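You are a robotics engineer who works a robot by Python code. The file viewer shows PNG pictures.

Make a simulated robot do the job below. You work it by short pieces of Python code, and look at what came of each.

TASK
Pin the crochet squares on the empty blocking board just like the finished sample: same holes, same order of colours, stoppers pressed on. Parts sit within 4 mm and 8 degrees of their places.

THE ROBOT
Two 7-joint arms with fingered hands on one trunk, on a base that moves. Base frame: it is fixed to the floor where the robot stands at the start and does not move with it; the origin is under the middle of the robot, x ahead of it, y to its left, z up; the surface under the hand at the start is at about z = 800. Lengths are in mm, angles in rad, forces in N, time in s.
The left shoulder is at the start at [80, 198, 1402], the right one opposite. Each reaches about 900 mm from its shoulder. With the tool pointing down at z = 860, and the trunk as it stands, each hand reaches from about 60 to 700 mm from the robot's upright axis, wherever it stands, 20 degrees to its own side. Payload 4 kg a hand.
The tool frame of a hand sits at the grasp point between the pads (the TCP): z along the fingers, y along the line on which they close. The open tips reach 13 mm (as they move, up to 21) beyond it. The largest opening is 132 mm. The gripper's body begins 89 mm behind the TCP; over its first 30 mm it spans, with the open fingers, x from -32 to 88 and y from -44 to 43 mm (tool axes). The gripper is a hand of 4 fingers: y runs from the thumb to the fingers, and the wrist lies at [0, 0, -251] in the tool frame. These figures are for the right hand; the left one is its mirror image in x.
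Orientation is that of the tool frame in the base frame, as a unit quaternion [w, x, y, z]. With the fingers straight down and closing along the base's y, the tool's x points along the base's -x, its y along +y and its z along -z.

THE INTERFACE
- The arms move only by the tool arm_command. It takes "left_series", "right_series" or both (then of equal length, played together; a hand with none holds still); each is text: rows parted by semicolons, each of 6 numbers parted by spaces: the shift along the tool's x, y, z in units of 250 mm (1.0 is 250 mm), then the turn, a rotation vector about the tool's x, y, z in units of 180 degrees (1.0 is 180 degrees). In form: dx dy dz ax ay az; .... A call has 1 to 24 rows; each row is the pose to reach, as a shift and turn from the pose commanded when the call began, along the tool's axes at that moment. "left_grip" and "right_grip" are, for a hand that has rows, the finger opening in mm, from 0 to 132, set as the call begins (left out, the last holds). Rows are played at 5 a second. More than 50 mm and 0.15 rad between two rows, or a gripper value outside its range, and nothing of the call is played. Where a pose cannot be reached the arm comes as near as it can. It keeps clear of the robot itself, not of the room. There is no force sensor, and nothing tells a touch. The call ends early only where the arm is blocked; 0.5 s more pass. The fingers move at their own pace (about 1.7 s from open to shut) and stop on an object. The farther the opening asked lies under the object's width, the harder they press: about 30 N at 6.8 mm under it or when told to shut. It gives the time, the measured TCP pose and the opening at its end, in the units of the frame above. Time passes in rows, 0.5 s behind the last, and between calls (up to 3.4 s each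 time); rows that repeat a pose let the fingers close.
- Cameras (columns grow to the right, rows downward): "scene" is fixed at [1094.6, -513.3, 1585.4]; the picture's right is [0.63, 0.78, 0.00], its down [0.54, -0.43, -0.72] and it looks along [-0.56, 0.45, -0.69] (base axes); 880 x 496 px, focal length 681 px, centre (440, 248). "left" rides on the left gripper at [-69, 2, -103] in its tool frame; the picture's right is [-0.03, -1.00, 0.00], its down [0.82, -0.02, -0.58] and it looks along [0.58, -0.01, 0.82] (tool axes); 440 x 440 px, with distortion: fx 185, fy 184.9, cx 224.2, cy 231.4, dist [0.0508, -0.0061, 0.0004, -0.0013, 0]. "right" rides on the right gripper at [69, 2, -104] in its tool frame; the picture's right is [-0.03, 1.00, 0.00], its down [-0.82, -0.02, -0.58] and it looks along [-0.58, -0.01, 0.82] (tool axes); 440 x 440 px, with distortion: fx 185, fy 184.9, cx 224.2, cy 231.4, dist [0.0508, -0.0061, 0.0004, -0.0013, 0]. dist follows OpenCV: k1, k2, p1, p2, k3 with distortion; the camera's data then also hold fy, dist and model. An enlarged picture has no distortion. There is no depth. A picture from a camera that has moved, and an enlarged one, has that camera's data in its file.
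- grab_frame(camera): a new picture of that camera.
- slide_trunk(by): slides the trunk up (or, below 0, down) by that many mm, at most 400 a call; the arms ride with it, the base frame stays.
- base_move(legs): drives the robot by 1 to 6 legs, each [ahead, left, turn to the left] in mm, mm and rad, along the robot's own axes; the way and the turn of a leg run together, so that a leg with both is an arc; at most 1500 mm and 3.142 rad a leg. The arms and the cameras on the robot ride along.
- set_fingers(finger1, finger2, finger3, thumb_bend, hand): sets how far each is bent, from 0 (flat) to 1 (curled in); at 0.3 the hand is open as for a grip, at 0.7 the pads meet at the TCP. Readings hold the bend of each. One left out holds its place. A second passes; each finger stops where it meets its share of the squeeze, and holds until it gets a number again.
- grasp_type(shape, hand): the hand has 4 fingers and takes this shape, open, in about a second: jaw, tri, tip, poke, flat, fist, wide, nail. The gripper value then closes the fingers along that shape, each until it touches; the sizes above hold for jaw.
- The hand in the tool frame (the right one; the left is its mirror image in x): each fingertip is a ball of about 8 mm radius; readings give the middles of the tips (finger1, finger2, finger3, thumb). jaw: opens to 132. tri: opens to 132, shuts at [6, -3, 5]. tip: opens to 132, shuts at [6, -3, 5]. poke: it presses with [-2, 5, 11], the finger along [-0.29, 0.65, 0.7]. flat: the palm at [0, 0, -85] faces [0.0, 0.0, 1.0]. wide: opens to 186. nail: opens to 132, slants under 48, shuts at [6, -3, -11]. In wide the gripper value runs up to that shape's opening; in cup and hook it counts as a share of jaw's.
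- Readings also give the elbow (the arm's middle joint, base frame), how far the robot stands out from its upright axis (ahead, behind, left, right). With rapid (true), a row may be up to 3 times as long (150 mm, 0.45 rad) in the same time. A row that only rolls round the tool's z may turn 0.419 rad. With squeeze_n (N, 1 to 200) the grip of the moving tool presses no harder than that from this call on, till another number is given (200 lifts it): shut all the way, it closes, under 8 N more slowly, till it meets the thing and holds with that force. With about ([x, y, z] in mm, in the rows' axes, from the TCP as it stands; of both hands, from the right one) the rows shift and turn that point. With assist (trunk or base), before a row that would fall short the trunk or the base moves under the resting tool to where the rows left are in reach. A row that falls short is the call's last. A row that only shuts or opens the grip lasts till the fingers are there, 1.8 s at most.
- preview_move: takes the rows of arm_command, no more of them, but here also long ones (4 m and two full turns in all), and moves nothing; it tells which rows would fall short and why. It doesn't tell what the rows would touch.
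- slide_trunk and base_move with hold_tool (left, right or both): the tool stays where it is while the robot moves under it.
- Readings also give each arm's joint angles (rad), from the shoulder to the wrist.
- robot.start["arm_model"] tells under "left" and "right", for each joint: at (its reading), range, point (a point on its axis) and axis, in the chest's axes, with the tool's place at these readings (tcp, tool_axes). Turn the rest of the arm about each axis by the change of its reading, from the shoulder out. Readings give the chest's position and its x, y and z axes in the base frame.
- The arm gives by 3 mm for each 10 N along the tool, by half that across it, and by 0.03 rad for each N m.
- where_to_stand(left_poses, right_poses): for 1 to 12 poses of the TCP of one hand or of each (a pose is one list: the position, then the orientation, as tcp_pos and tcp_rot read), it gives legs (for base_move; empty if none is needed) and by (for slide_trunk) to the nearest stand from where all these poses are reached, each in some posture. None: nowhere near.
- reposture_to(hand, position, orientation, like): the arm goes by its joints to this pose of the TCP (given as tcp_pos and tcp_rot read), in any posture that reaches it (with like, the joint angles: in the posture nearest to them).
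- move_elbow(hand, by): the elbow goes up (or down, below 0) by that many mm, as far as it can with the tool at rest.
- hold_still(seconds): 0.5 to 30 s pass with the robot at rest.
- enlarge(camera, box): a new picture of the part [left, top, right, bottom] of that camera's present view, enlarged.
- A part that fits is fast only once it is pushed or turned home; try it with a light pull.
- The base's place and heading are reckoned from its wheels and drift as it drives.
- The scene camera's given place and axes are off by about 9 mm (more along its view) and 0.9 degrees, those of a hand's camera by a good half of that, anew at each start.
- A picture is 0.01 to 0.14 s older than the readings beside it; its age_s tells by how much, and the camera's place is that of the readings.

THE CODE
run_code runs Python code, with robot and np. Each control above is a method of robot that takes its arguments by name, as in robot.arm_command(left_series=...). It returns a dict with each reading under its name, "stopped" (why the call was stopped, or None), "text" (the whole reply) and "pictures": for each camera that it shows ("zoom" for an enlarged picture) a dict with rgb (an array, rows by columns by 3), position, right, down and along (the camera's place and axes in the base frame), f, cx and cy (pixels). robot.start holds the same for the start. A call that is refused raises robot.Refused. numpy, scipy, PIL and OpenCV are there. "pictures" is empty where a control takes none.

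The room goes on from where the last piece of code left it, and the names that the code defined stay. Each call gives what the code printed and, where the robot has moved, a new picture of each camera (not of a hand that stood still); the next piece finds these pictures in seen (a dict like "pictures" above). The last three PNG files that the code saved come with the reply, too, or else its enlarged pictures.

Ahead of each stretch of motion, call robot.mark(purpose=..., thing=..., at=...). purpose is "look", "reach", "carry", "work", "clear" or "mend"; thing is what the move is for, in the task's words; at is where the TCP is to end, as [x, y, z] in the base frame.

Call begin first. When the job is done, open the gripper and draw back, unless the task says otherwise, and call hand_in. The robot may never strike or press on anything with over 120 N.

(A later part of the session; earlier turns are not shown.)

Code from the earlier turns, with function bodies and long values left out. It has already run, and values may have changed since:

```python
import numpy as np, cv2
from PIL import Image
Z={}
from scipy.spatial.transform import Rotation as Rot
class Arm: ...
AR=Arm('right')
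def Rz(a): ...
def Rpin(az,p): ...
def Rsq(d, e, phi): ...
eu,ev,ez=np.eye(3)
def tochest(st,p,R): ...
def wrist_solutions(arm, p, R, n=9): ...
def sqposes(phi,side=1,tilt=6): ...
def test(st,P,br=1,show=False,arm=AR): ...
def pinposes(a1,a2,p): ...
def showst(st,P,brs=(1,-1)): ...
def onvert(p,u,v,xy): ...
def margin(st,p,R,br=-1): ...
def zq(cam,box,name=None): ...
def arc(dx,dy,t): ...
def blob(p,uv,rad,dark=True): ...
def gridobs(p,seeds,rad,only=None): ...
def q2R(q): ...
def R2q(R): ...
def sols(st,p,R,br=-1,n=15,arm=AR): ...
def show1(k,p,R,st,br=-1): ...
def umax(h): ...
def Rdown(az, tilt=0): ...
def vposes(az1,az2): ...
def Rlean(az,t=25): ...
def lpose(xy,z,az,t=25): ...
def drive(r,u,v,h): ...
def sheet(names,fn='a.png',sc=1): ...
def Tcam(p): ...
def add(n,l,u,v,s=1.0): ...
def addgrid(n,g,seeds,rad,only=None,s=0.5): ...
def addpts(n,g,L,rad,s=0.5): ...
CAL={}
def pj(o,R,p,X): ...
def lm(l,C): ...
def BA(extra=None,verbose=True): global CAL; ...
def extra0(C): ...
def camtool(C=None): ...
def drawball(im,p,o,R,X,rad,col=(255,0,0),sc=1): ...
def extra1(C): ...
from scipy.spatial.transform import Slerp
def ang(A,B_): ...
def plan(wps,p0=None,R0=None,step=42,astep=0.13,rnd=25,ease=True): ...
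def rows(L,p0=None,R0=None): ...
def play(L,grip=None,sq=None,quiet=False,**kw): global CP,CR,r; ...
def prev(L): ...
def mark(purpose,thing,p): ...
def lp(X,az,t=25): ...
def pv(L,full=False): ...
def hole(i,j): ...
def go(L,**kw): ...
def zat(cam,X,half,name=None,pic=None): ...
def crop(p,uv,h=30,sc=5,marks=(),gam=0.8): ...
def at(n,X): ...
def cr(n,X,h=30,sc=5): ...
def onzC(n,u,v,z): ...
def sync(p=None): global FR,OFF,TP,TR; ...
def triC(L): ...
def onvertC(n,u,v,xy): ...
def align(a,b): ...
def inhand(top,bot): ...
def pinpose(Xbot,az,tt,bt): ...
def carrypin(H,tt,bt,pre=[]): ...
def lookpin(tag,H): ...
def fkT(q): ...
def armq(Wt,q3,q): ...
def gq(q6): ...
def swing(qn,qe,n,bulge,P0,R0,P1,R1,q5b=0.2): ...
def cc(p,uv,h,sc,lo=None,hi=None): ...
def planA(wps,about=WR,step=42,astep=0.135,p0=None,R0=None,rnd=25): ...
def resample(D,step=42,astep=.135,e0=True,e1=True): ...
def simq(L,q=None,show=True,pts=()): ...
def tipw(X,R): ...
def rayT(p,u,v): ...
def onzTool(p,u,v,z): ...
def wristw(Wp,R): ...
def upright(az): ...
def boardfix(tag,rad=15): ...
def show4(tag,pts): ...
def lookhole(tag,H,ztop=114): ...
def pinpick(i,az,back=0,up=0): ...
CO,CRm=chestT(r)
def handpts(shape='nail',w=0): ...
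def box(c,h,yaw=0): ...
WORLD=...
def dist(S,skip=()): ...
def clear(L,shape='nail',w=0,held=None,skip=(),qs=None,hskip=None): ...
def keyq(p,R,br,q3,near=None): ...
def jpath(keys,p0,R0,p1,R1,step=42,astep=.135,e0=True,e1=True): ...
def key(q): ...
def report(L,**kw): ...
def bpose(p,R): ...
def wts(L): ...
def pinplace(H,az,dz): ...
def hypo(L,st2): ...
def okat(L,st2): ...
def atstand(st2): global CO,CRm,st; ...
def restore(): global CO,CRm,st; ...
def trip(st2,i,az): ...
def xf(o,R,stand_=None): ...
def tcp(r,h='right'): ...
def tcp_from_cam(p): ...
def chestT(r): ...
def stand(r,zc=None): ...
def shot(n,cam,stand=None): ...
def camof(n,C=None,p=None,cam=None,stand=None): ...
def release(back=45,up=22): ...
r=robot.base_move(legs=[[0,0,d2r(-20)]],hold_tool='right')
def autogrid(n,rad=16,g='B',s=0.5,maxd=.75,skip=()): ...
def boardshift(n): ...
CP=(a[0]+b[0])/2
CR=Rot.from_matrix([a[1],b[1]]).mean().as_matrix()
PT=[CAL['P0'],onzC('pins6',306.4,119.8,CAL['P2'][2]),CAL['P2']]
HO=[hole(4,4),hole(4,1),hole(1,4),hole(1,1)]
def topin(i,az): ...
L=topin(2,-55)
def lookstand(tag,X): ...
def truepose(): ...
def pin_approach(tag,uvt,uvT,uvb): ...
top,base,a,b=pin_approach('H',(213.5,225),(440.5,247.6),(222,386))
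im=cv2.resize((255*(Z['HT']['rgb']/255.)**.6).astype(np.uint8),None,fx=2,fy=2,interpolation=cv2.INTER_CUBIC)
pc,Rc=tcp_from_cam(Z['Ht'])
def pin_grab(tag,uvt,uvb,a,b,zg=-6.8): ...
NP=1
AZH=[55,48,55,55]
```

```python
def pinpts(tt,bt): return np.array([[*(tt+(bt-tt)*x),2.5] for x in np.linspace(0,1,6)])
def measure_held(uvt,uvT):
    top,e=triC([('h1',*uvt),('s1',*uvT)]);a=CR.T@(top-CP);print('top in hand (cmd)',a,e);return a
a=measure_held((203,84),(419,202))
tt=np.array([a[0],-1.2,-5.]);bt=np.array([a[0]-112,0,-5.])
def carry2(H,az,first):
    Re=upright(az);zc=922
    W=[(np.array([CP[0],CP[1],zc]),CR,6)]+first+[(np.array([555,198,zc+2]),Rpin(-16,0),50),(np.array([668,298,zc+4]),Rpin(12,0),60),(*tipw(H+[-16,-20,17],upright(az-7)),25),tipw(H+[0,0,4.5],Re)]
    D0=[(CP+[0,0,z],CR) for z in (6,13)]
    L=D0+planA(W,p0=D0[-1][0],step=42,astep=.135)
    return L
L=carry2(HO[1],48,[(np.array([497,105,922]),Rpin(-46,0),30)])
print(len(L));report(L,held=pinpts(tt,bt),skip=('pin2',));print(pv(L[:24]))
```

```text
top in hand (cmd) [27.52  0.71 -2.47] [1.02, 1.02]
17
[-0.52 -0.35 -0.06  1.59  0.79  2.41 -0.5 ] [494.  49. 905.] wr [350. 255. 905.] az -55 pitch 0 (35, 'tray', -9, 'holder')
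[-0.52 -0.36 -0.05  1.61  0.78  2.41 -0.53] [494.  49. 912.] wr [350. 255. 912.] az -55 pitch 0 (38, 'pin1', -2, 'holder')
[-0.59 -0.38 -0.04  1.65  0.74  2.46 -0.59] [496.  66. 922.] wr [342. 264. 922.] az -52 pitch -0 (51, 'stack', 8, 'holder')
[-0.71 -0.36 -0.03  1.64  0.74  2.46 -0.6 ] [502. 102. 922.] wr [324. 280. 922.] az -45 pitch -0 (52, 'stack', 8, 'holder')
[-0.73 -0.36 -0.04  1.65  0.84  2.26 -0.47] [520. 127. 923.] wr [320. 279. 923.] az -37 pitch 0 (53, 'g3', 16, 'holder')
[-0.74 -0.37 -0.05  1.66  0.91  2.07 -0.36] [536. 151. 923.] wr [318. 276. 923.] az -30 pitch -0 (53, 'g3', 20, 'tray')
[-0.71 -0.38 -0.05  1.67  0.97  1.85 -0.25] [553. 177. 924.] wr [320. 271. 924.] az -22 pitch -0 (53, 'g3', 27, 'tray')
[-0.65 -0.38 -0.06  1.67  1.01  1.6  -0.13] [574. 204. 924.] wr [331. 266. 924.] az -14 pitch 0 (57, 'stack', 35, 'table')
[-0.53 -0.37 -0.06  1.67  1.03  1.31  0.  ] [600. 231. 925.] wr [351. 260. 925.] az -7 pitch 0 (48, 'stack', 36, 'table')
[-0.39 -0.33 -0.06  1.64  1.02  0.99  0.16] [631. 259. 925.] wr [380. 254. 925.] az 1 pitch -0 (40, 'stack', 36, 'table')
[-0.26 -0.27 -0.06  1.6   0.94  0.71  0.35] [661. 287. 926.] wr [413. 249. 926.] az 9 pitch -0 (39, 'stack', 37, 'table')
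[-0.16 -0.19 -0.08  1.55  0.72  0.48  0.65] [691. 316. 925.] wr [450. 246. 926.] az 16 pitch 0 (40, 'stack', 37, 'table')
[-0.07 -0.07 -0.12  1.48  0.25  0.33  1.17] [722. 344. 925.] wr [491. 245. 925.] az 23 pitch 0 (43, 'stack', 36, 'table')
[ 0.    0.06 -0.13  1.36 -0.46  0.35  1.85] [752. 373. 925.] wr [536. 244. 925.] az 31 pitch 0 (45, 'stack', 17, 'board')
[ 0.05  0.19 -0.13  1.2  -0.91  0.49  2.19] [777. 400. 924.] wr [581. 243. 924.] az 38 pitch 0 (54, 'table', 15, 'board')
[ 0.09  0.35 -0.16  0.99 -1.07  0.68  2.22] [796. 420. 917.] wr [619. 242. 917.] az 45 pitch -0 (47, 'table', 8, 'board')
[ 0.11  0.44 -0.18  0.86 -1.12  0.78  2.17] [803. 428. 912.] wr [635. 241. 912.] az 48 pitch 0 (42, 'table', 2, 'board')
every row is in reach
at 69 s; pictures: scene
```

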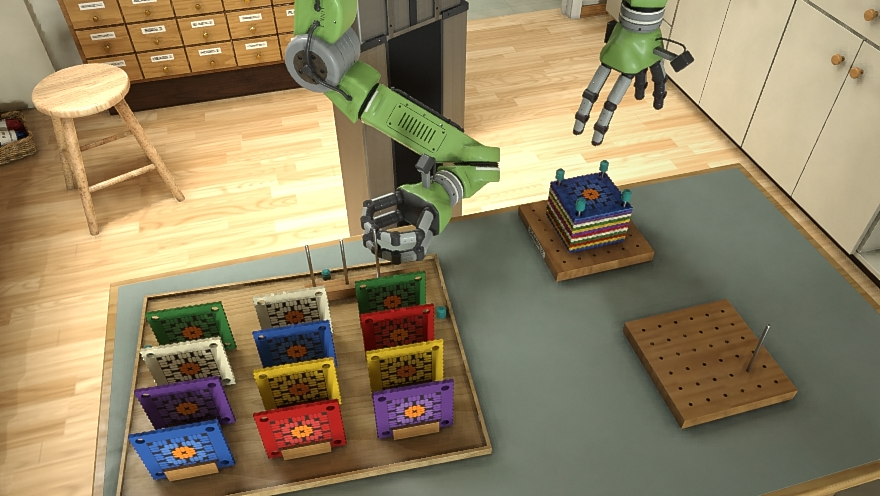

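```python
tt=np.array([28.3,-1.2,-5.]);bt=np.array([-83.7,0,-5.])
def carry2(H,az,first):
    Re=upright(az);zc=924
    W=first+[(np.array([555,198,zc]),Rpin(-16,0),50),(np.array([668,298,zc+2]),Rpin(12,0),60),(*tipw(H+[-16,-20,18],upright(az-7)),25),tipw(H+[0,0,5],Re)]
    D0=[(np.array([CP[0],CP[1],z]),CR) for z in (905,913,921)]
    return D0+planA(W,p0=D0[-1][0],step=42,astep=.135)
L=carry2(HO[1],48,[(np.array([497,105,924]),Rpin(-46,0),30)])
mark('carry','pin',L[-1][0]);go(L);sync();print(r['right_fingertips'])
lookhole('I',HO[1],117)
```

```text
t 73.4 stop None cmd [802.92 428.24 911.25] err [ 1.74 -2.67 -0.55] ang [-4.54 -4.34 -2.43] w 0.0 q [ 0.11  0.41 -0.14  0.85 -1.13  0.78  2.18]
[[18.6, 7.5, -10.6], [-17.9, 6.7, -9.5], [-17.4, -8.1, -9.9], [18.5, -7.2, -10.9]]
boardfix 11 [-0.05 -0.91 -0.38 -0.61  1.63  3.13] rms 0.09285070519965434
true [ 1.   -2.23  1.15]
[('b', array([219.08, 215.48]), 40), ('B', array([440.99, 247.83]), 32), ('t', array([214.78, 209.53]), 80), ('T', array([439.67, 250.18]), 32)]
at 73 s; pictures: scene, right, a.png
```

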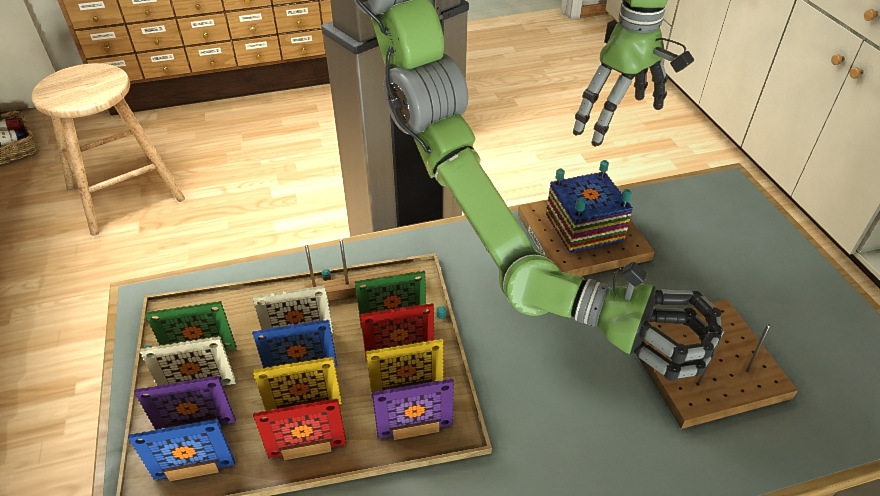

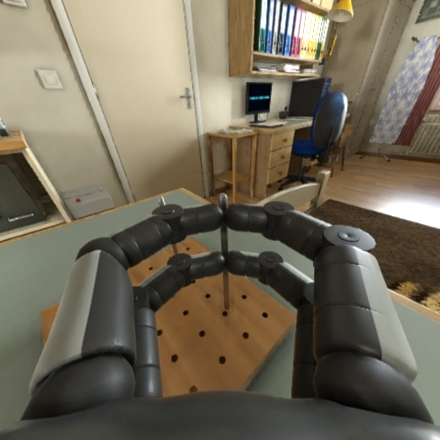

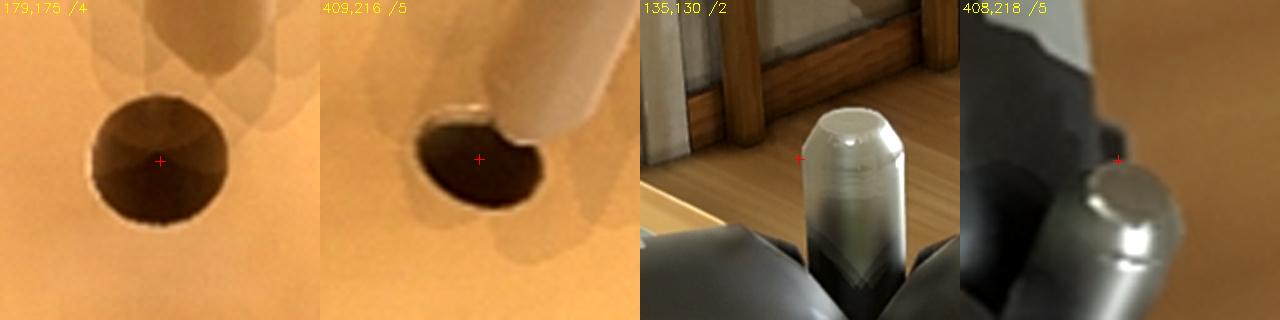

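```python
def pinmeas(tag,H,b,Bb,t,Tt):
    bot,e=triC([(tag+'b',*b),(tag+'B',*Bb)]);top,e2=triC([(tag+'t',*t),(tag+'T',*Tt)]);print('tip',bot-H,e,'top',top-H,e2);return bot,top
def centre(H,bot,top,dz=2.2):
    Q=align(top-bot,ez);R=Q@CR;p=H+[0,0,dz]+Q@(CP-bot);go([(CP+(p-CP)*.7,Slerp([0,1],Rot.from_matrix([CR,R]))(.7).as_matrix()),(p,R)]);sync()
bot,top=pinmeas('I',HO[1],(231.7,188),(450.2,240.4),(241.5,191),(441.4,256.4))
mark('work','pin',CP+[0,0,-22]);centre(HO[1],bot,top);lookhole('J',HO[1],114)
```

```text
tip [ 2.12 -0.82  6.14] [0.05, 0.05] top [  2.36  -1.48 118.51] [0.14, 0.14]
t 74.3 stop None cmd [800.62 429.55 907.29] err [-0.08 -2.46 -1.19] ang [ 2.49 -1.32 -1.04] w 0.0 q [ 0.1   0.42 -0.15  0.83 -1.1   0.79  2.14]
boardfix 14 [ 0.89 -1.05  1.73  1.69 -0.22  5.25] rms 0.802904701521837
true [-0.3  -1.58 -0.21]
[('b', array([218.18, 227.49]), 40), ('B', array([440.99, 247.83]), 32), ('t', array([214.8 , 238.29]), 80), ('T', array([438.52, 247.37]), 32)]
at 74 s; pictures: scene, right, a.png
```

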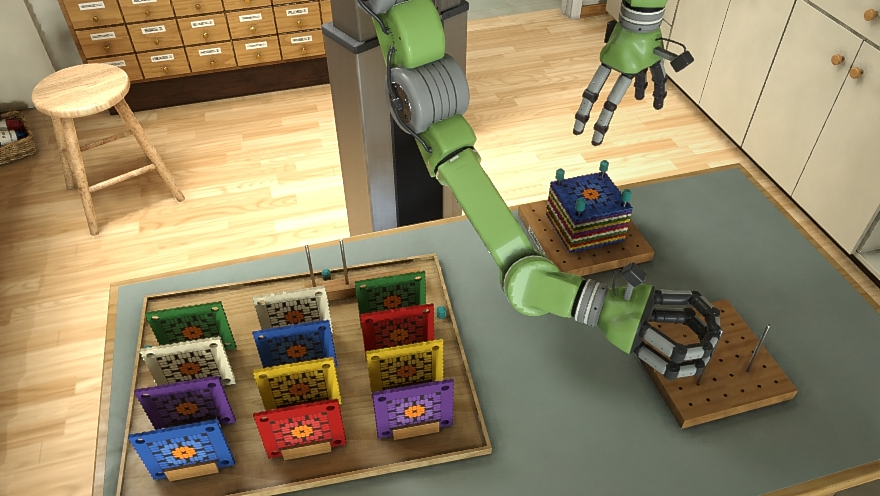

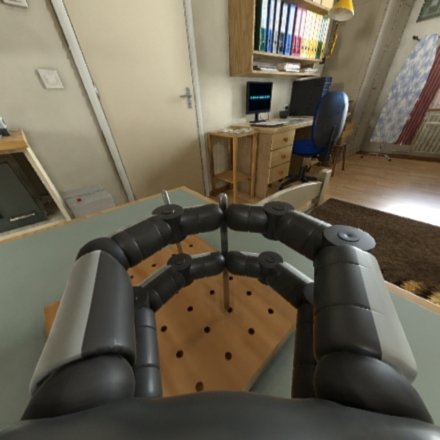

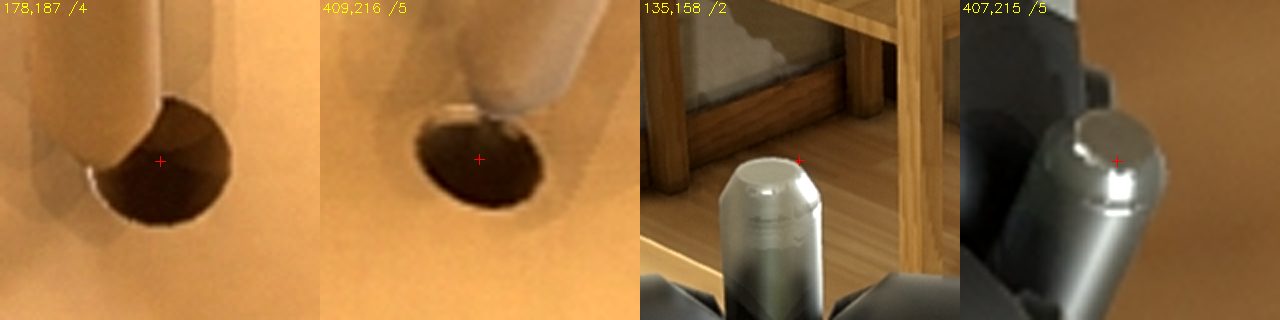

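```python
bot,top=pinmeas('J',HO[1],(178+100/4,187+150/4),(409+(503-320)/5,216+97/5),(135+(770-640)/2,158+171/2),(407+(1113-960)/5,215+138/5))
d=HO[1]-bot;go([(CP+[d[0]*.9,d[1]*.9,0],CR)]*2);sync();lookhole('K',HO[1],114)
```

```text
tip [-1.87  1.58  1.41] [0.26, 0.26] top [ -1.33   0.7  113.7 ] [0.03, 0.03]
t 74.9 stop None cmd [802.3  428.13 907.29] err [ 0.7  -1.73 -1.19] ang [ 4.47 -1.65  0.64] w 0.0 q [ 0.11  0.42 -0.14  0.83 -1.11  0.8   2.15]
boardfix 14 [ 0.51 -1.3   0.38  1.56 -0.18  5.21] rms 0.7216637905977359
true [-0.18 -1.89  0.71]
[('b', array([219.04, 224.66]), 40), ('B', array([440.99, 247.83]), 32), ('t', array([213.19, 224.18]), 80), ('T', array([438.52, 247.37]), 32)]
at 75 s; pictures: scene, a.png
```

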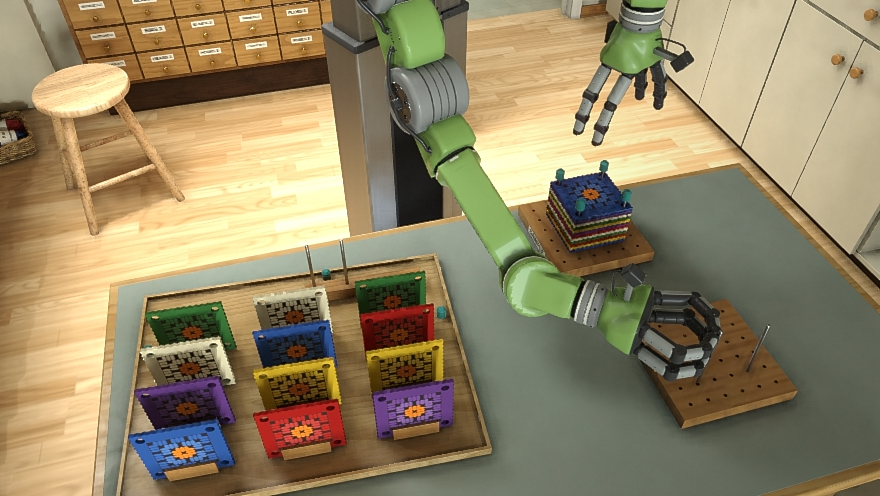

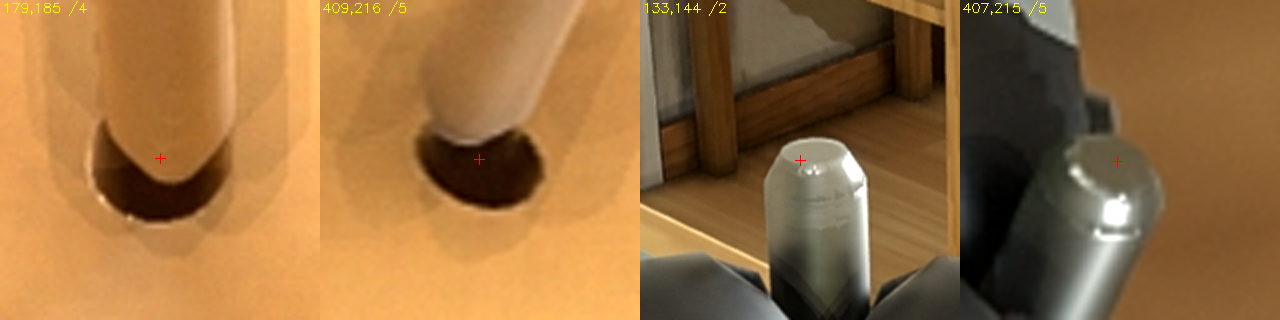

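```python
bot,top=pinmeas('K',HO[1],(179+169/4,185+162/4),(409+(470-320)/5,216+122/5),(133+(815-640)/2,144+153/2),(407+(1107-960)/5,215+163/5))
def seat(H,bot,k=.6):
    d=H-bot;hz=np.array([d[0],d[1],0])*k;p0=CP.copy();z0=d[2]
    go([(p0+hz+[0,0,z],CR) for z in (z0*.5,z0-1.5,z0-4.5,z0-8.5,z0-12.5,z0-16,z0-19)]);sync();print(r['right_fingertips'])
seat(HO[1],bot);lookhole('L',HO[1],95)
```

```text
tip [-0.65 -1.08  2.21] [0.3, 0.3] top [  0.26  -0.82 114.53] [0.01, 0.01]
t 76.7 stop None cmd [802.69 428.78 886.09] err [-0.18 -1.73  1.41] ang [-0.62 -1.81  2.04] w 0.0 q [ 0.11  0.55 -0.2   0.62 -1.02  0.9   1.96]
[[18.6, 7.5, -10.6], [-18.8, 7.6, -10.8], [-17.4, -8.1, -9.9], [18.5, -7.2, -10.9]]
boardfix 11 [ 0.44 -1.99  0.31  0.95 -0.03  4.39] rms 0.622922826089915
true [ 0.09 -1.22  2.31]
[('b', array([209.55, 217.27]), 40), ('B', array([440.99, 247.83]), 32), ('t', array([204.97, 217.86]), 80), ('T', array([439.6 , 250.59]), 32)]
at 77 s; pictures: scene, right, a.png
```

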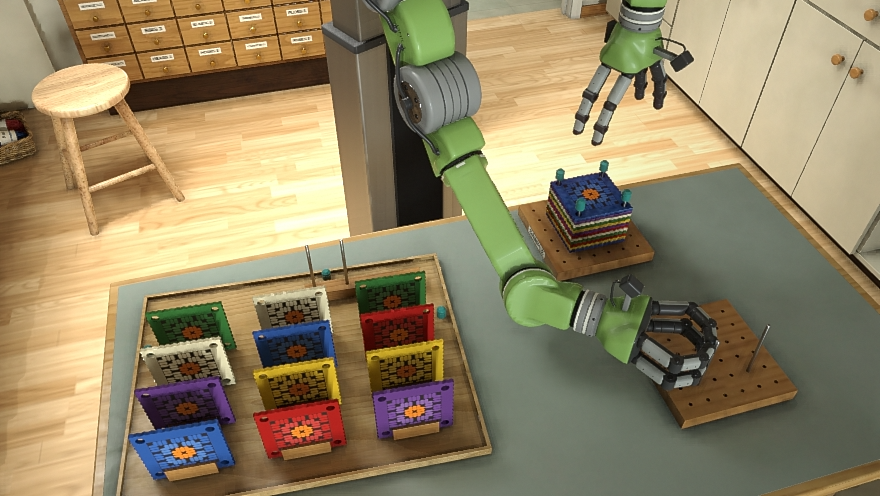

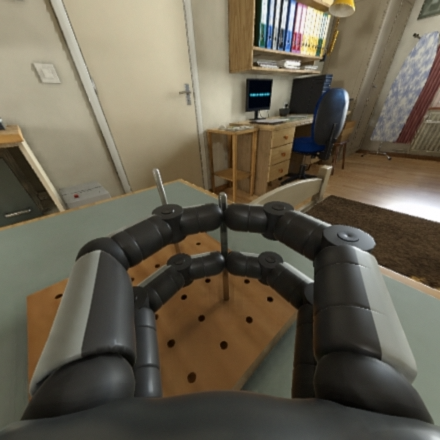

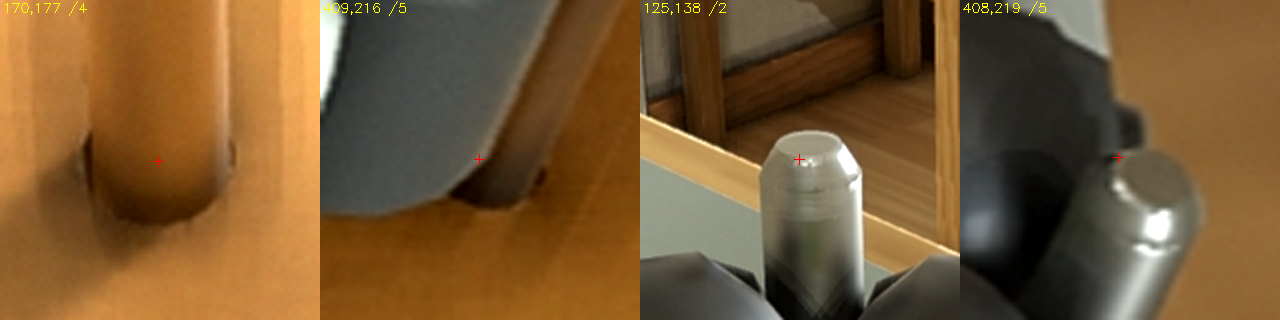

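```python
print(triC([('Lt',125+(811-640)/2,138+145/2),('LT',408+(1149-960)/5,219+180/5)])[0]-HO[1])
WORLD.pop('pin2');WORLD['bp1']=box([*HO[1][:2],870],[3,3,48])
def backto(i,az):
    z=CR[:,2];D0=[(CP+[0,0,2],CR),(CP+[0,0,2]-3*z,CR),(CP+[0,0,8]-17*z,CR)]
    pe_,Re_=pinpick(i,az,back=45,up=6)
    a0=np.degrees(np.arctan2(z[1],z[0]))
    W=[(CP+[0,0,30]-60*z,Rpin(a0-6,0),30),(np.array([668,298,926]),Rpin(12,0),60),(np.array([555,198,922]),Rpin(-16,0),50),(np.array([492,112,908]),Rpin(-44,0),40),(pe_,Re_,15),pinpick(i,az,back=18)]
    return D0,planA(W,p0=D0[-1][0],step=46,astep=.14)
D0,L=backto(1,-62);print(len(L),clear(D0+L,w=16));t=pv(D0+L);print(t)
if 'every row' in t:
    mark('clear','pin',D0[-1][0]);play(D0,grip=16,quiet=True)
    mark('reach','pin',pinpick(1,-62)[0]);go(L);sync();lookstand('M',PT[1])
```

```text
[ 1.35  0.64 95.07]
16 [(5, 'bp1'), (6, 'bp1'), (16, 'bp1'), (37, 'bp1'), (43, 'g3'), (50, 'table'), (50, 'stack'), (43, 'stack'), (39, 'stack'), (42, 'stack'), (52, 'stack'), (54, 'g3'), (54, 'g3'), (53, 'table'), (48, 'tray'), (41, 'table'), (31, 'table'), (23, 'table'), (15, 'pin1')]
every row is in reach
t 81.6 stop None cmd [484.07  10.55 889.22] err [-0.64 -0.66 -2.02] ang [ 1.81  0.86 -0.06] w 14.4 q [-0.37 -0.36 -0.02  1.5   0.84  2.34 -0.39]
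[('t', array([221.52, 216.89]), 80), ('T', array([440.81, 248.29]), 32)]
at 82 s; pictures: scene, right, a.png, b.png
```

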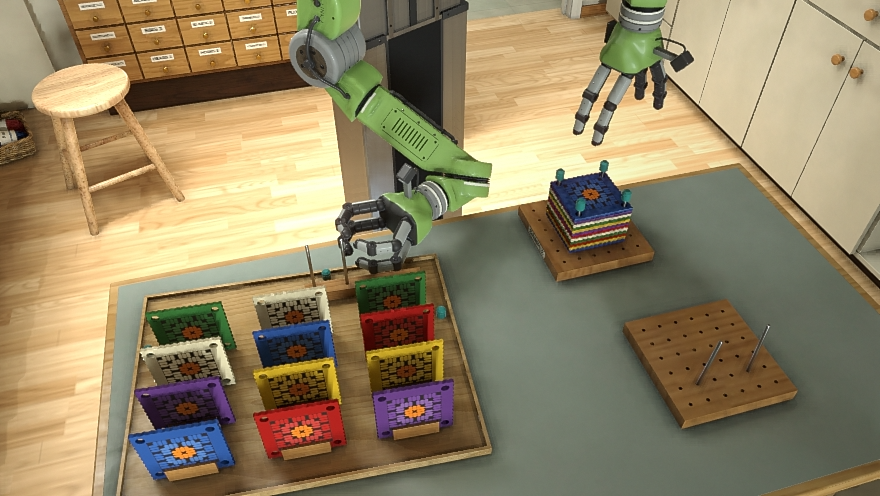

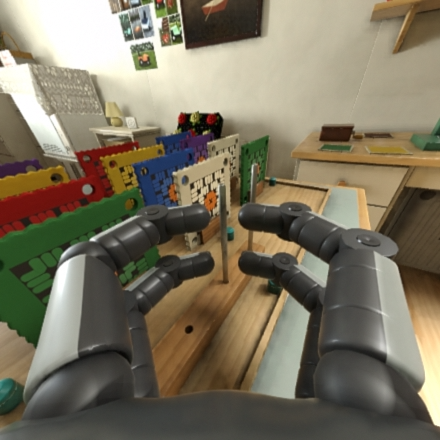

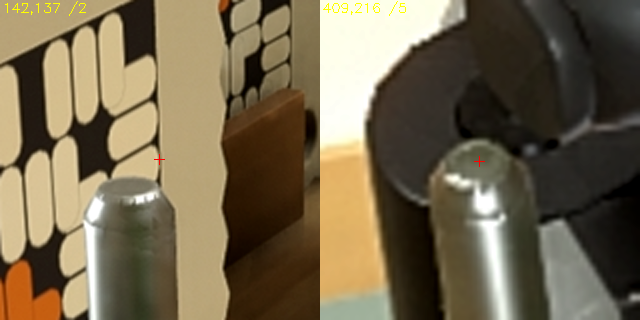

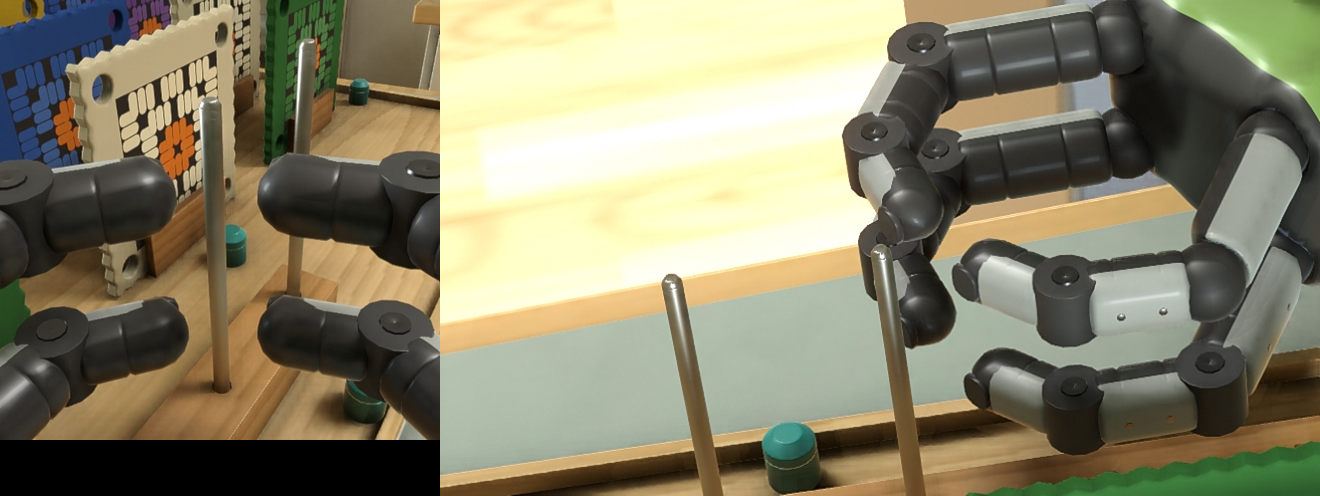

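```python
top,base,a,b=pin_approach('M',(206,230.5),(440.5,247.8),(222,386))
def pin_tool(tag,uvt,uvb):
    """depth of the pin from the hand camera alone: top and foot are 91.2 mm apart along the tool's x, foot under the known lean"""
    o,d1=rayT(Z[tag+'t'],*uvt);_,d2=rayT(Z[tag+'w'],*uvb)
    k=91.2/(d1[0]/d1[2]-d2[0]/d2[2]);return o+d1*k/d1[2],o+d2*k/d2[2]
print('hand cam only',pin_tool('M',(206,230.5),(222,386)),'before',pin_tool('H',(213.5,225),(222,386)))
im=cv2.resize((255*(Z['MT']['rgb']/255.)**.6).astype(np.uint8),None,fx=2,fy=2,interpolation=cv2.INTER_CUBIC)
pc,Rc=tcp_from_cam(Z['Mt'])
for X in np.array(r['right_fingertips']): drawball(im,Z['MT'],*camof('MT'),pc+Rc@X,8,sc=2)
Image.fromarray(im[250:900,700:1400]).save('a.png')
```

```text
top [489.81   1.46 917.64] [1.15, 1.15] base [489.29   4.14 827.09] in tool [30.3  -0.09 11.22] [-60.27  -0.65   8.81] cam-cmd [ 0.42  0.87 -1.85] read-cmd [-0.64 -0.66 -2.02]
hand cam only (array([30.2 , -0.96,  9.43]), array([-61.  ,  -0.66,   9.43])) before (array([27.24, -0.9 , 11.92]), array([-63.96,  -0.72,  11.92]))
at 82 s; pictures: a.png
```

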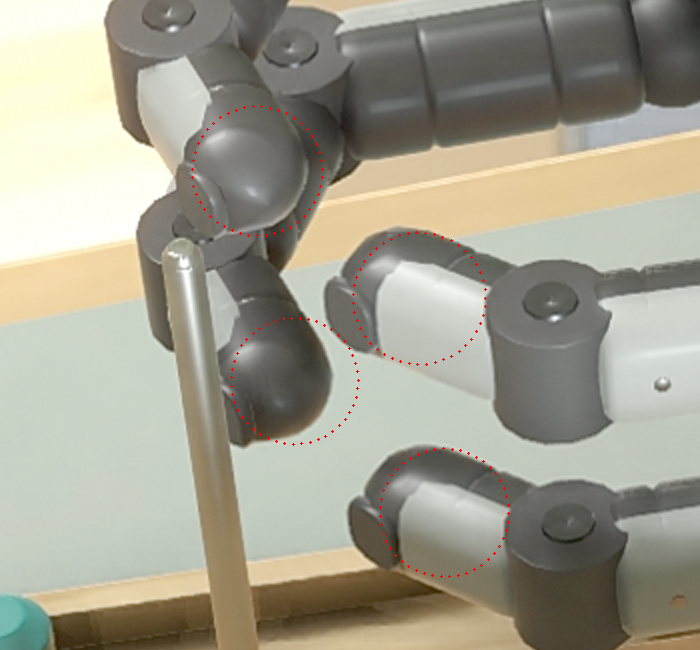

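```python
NP=2
pin_grab('M',(206,230.5),(222,386),np.array([30.2,0,9.5]),np.array([-61,0,9.2]),zg=-6.6)
```

```text
y -0.8580438512350231 z 9.400657894736842
t 82.7 stop None cmd [492.34  -3.17 890.42] err [-1.25 -1.18 -1.62] ang [ 4.   -1.42  2.98] w 14.4 q [-0.27 -0.38 -0.02  1.52  0.9   2.19 -0.3 ]
t 84.0 stop None cmd [492.34  -3.17 890.42] err [-1.24 -0.95 -1.52] ang [ 3.53 -2.75 -0.06] w 0.2 q [-0.27 -0.38 -0.02  1.52  0.89  2.19 -0.3 ]
[[17.4, 5.9, -12.2], [-17.4, 7.9, -9.7], [-17.4, -7.6, -9.9], [18.8, -7.6, -12.2]]
t 84.8 stop None cmd [492.34  -3.17 900.42] err [-0.28 -1.42 -0.12] ang [ 4.   -1.42  2.98] w 0.2 q [-0.27 -0.4  -0.01  1.56  0.89  2.2  -0.34]
[[17.4, 5.9, -12.2], [-17.4, 7.9, -9.7], [-17.4, -7.6, -9.9], [18.8, -7.6, -12.2]]
at 85 s; pictures: scene, right, a.png
```

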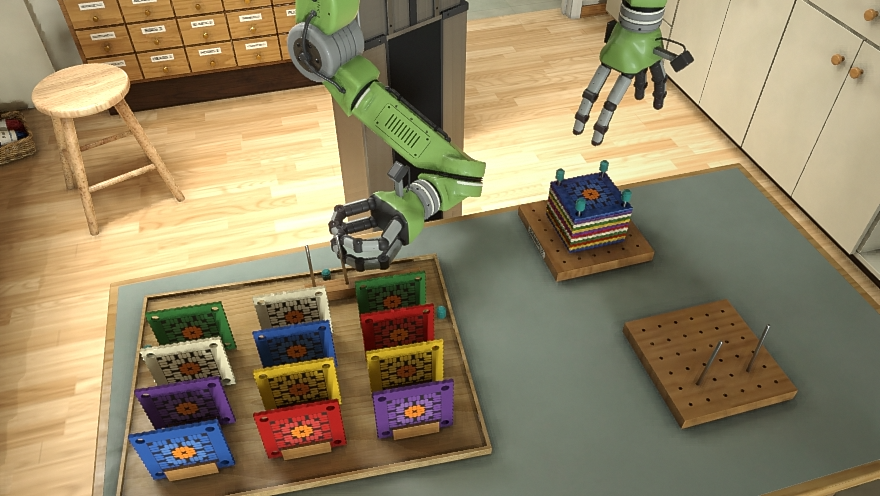

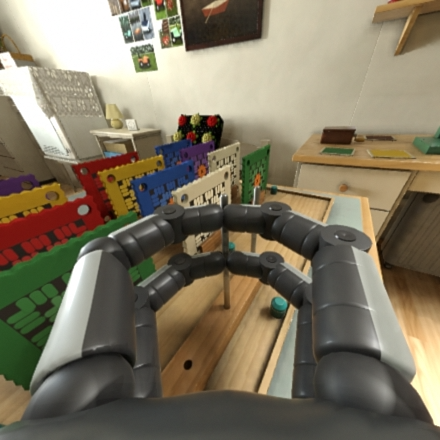

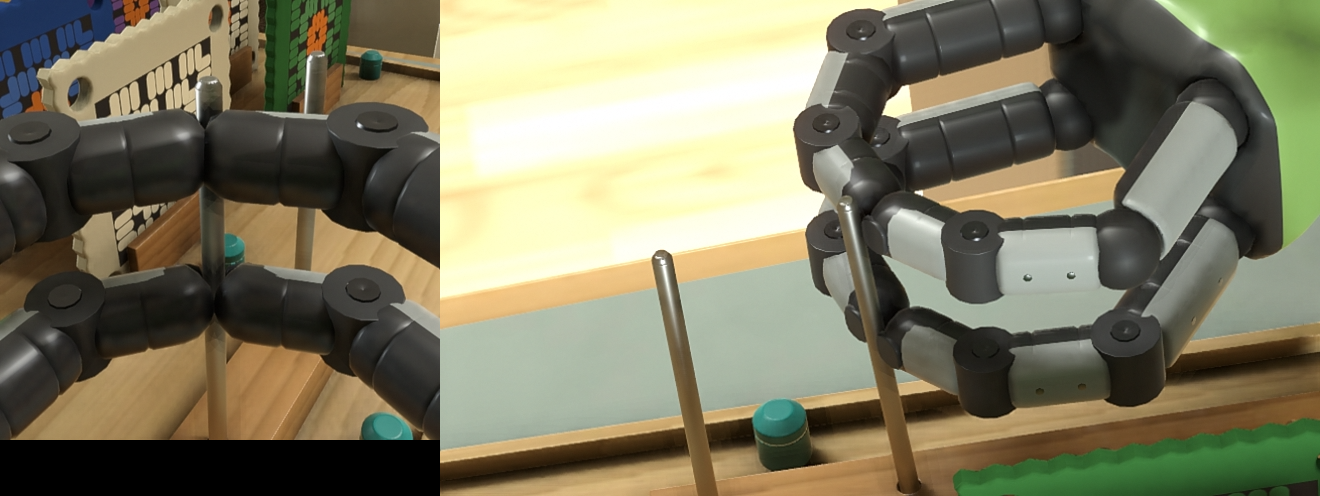

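```python
zq('right',[190,185,262,257],'h2');shot('h2','right')
top,e=triC([('h1',208,81),('s1',406,201)]);base=onzC('s1',468,485,CAL['P1b'][2]);pc,Rc=tcp_from_cam(Z['h1']);pc=pc+[-.3,-1.5,0]
print(top,e,base,'tool',Rc.T@(top-pc),Rc.T@(base-pc))
sheet([crop(Z['s1'],(425,280),110,3,gam=.6),cv2.resize(Z['h2']['rgb'],None,fx=1.5,fy=1.5)])
```

```text
[491.01  -4.1  928.1 ] [0.67, 0.67] [490.03   0.45 827.09] tool [27.6  -0.05 -1.41] [-73.44  -0.87  -5.49]
at 85 s; pictures: a.png
```

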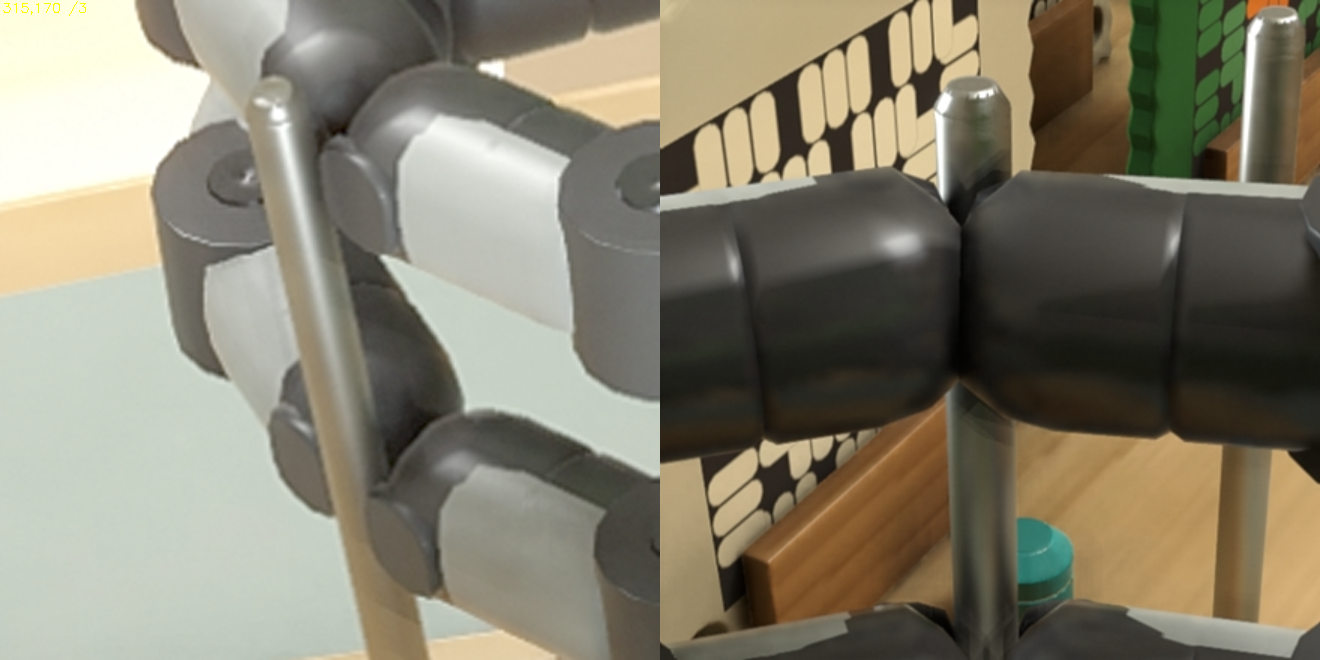

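```python
mark('mend','pin',CP+[0,0,-10])
go([(CP+[0,0,-6],CR),(CP+[0,0,-10],CR)],quiet=True)
z=CR[:,2];go([(CP,CR),(CP+1.5*z,CR),(CP+3.2*z,CR)],grip=12,quiet=True);sync()
zat('right',PT[1],37,'Nt',FR);zat('scene',PT[1],41,'NT');zq('right',[160,170,295,305],'Nw')
pts=[('t',at('Nt',PT[1]),80),('T',at('NT',PT[1]),32)];print(pts);show4('N',pts);sheet(['Nw','NT'],'b.png');print(tcp(r)[0]-CP,OFF,r['right_fingertips'])
```

```text
[('t', array([218.06, 219.82]), 80), ('T', array([440.81, 248.29]), 32)]
[-0.24 -1.74 -0.32] [ 0.79 -1.41  0.72] [[17.8, 13.3, -11.0], [-17.3, 14.2, -10.5], [-17.9, -14.1, -10.7], [18.1, -14.3, -11.4]]
at 87 s; pictures: scene, right, a.png, b.png
```

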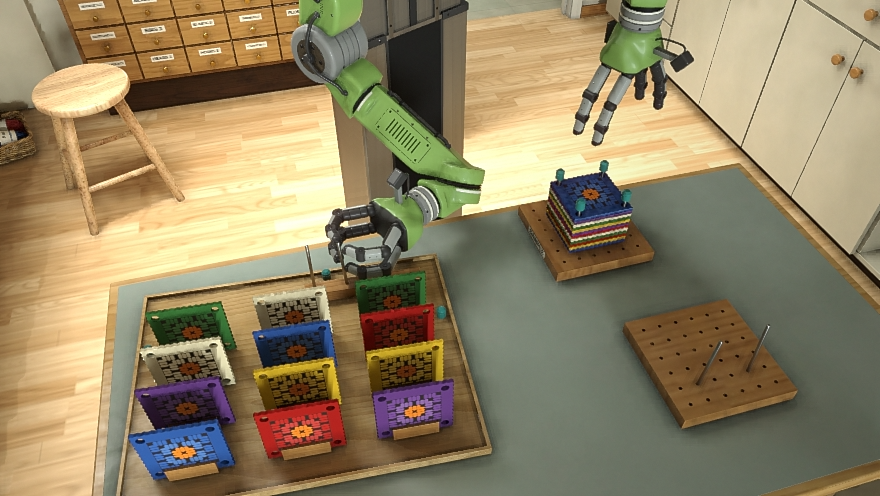

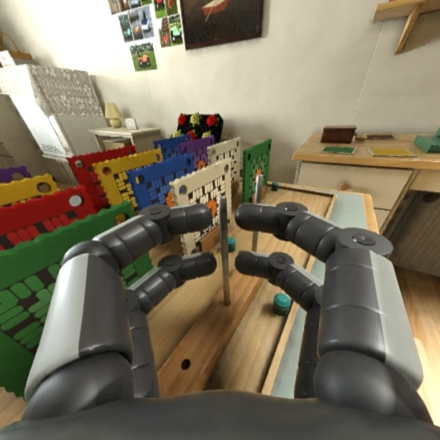

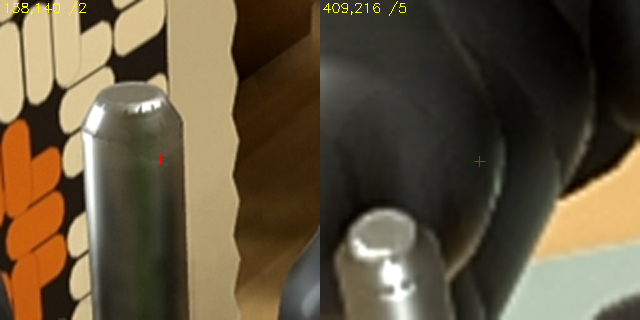

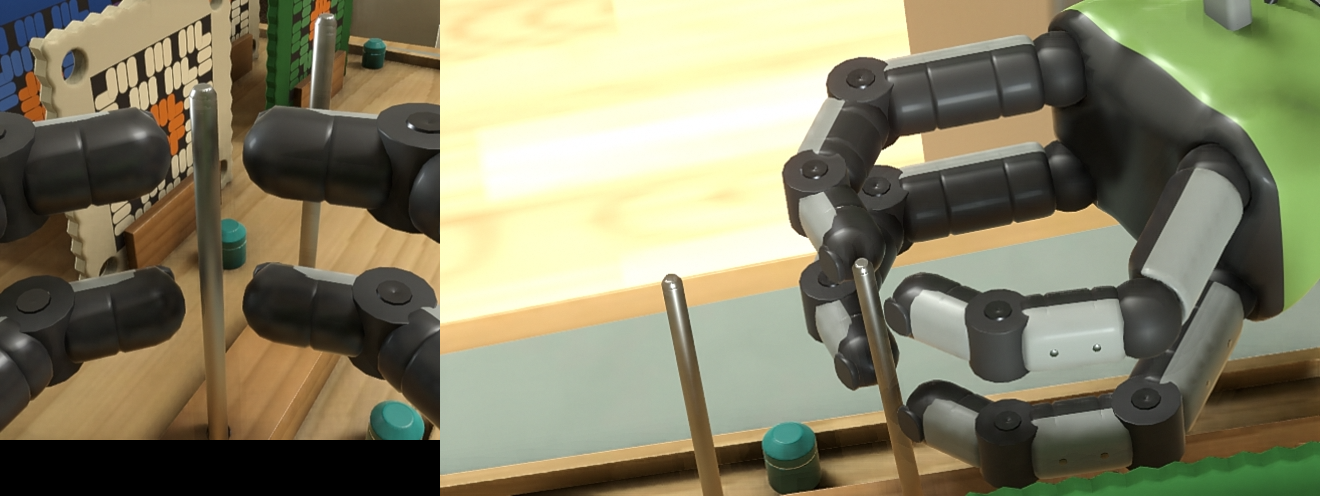

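```python
top,e=triC([('Nt',203.5,186.5),('NT',421.4,262)]);pc,Rc=tcp_from_cam(Z['Nt']);pc=CP+[-.4,-2.6,0]
a=CR.T@(top-pc);b=CR.T@(base-pc);print(top,e,a,b)
ax=(a-b)/np.linalg.norm(a-b);ax[1]=0;Q=align(np.array([1.,0,0]),ax/np.linalg.norm(ax))
mid=a+(b-a)*a[0]/(a[0]-b[0]);ym=onzTool(Z['Nt'],203.5,186.5,a[2])[1];print(mid,ym)
R=CR@Q;p=CP+CR@[0,ym*.7,mid[2]+8.6];print(CR.T@(p-CP),np.degrees(ang(R,CR)))
go([(p,R),(p,R)],quiet=True)
play([(CP,CR)]*2,grip=0,sq=5);print(r['right_fingertips'])
mark('carry','pin',pinplace(HO[2],55,-17)[0])
go([(CP+CR@[4,0,0],CR),(CP+CR@[10,0,0],CR)]);print(r['right_fingertips']);sync()
zq('right',[190,185,262,257],'h2');shot('h2','right');zat('scene',CP+CR@[10,0,-6],41,'s1')
sheet([crop(Z['s1'],(430,270),110,3,gam=.6),cv2.resize(Z['h2']['rgb'],None,fx=1.5,fy=1.5)])
```

```text
[493.45  -4.39 918.75] [0.17, 0.17] [28.33 -1.98 -3.71] [-63.34  -1.24  -9.59]
[-0.   -1.75 -5.53] -0.5298752579947381
[ 0.   -0.37  3.07] 3.6704610418751855
t 88.8 stop None cmd [495.61  -8.54 890.42] err [ 0.23 -0.64 -1.62] ang [-0.55  1.11 -2.02] w 2.1 q [-0.23 -0.41 -0.01  1.58  0.98  2.1  -0.3 ]
[[18.0, 7.3, -11.3], [-18.0, 7.7, -11.0], [-18.7, -7.8, -11.5], [18.9, -8.9, -12.7]]
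t 89.6 stop None cmd [495.91  -9.1  900.4 ] err [-1.61  0.25 -0.9 ] ang [-0.01  2.37  1.05] w 2.0 q [-0.23 -0.43  0.01  1.62  0.97  2.11 -0.34]
[[18.0, 7.3, -11.3], [-18.0, 7.7, -11.0], [-18.7, -7.8, -11.5], [18.9, -8.9, -12.7]]
at 90 s; pictures: scene, right, a.png
```

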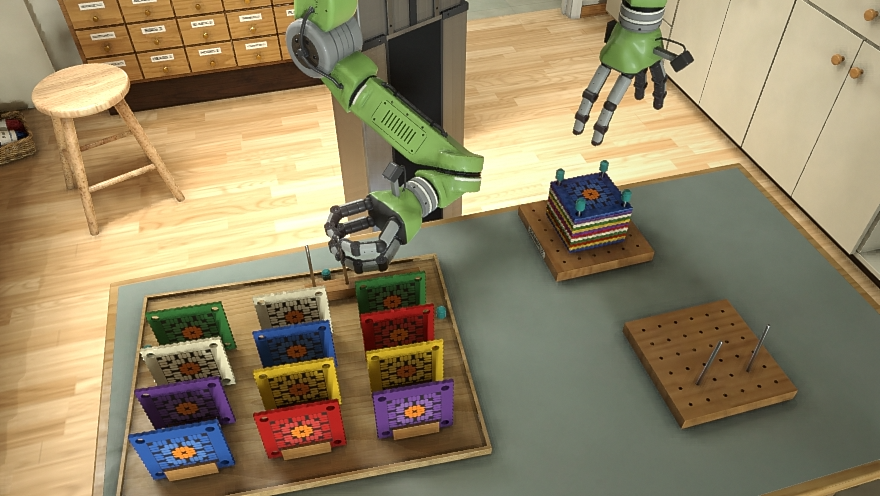

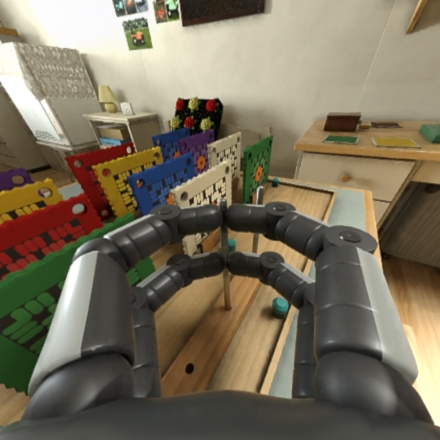

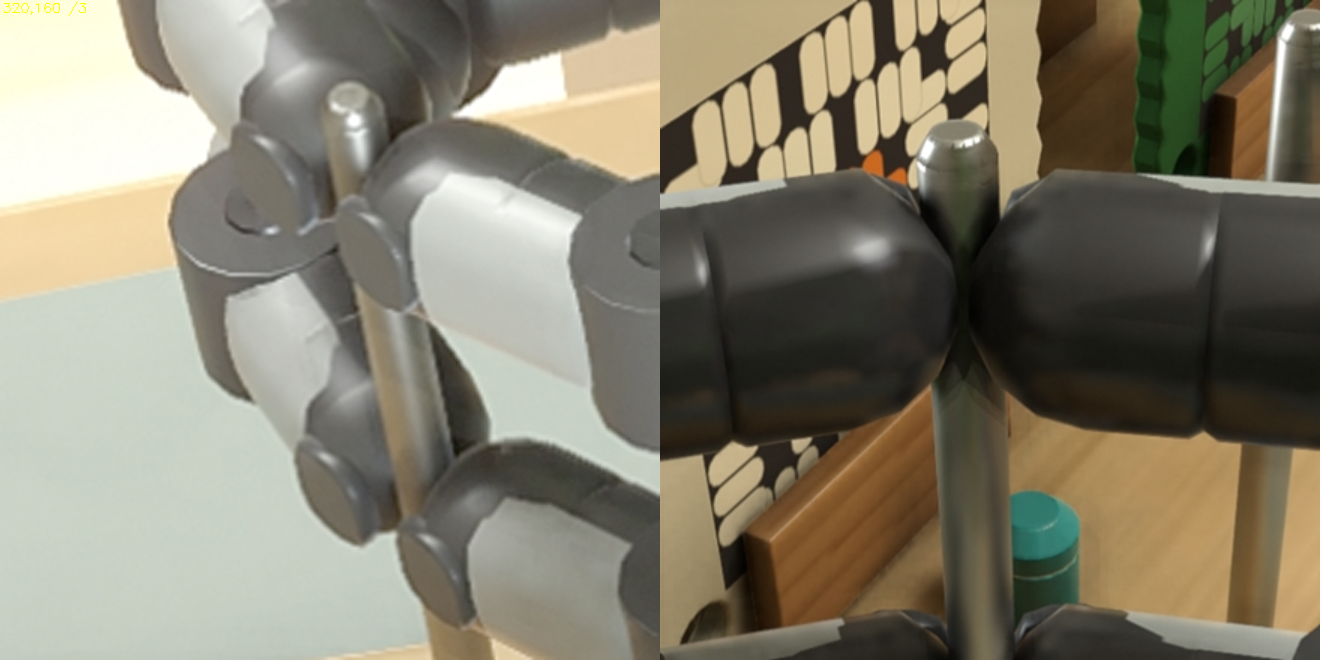

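```python
top,e=triC([('h2',195.3,87.3),('s1',435.7,192.3)]);pc=CP+[-.4,-2.2,-.5];print(e,CR.T@(top-pc),CR.T@(base-pc))
Z['h2a']=Z['h2']
go([(CP+CR@[3,0,0],CR),(CP+CR@[7,0,0],CR)]);print(r['right_fingertips']);sync()
zq('right',[190,185,262,257],'h2');shot('h2','right');zat('scene',CP+CR@[10,0,-6],41,'s1')
sheet([crop(Z['s1'],(430,270),110,2,gam=.6),Z['h2a']['rgb'],Z['h2']['rgb']])
```

```text
[0.91, 0.91] [ 28.55  -2.38 -10.05] [-73.49  -0.68  -8.26]
t 90.5 stop None cmd [496.12  -9.5  907.39] err [-0.   -0.32 -0.49] ang [-0.47  1.08  0.06] w 2.0 q [-0.23 -0.45  0.02  1.65  0.97  2.11 -0.36]
[[18.0, 7.3, -11.3], [-18.0, 7.7, -11.0], [-18.7, -7.8, -11.5], [18.9, -8.9, -12.7]]
at 90 s; pictures: scene, right, a.png
```

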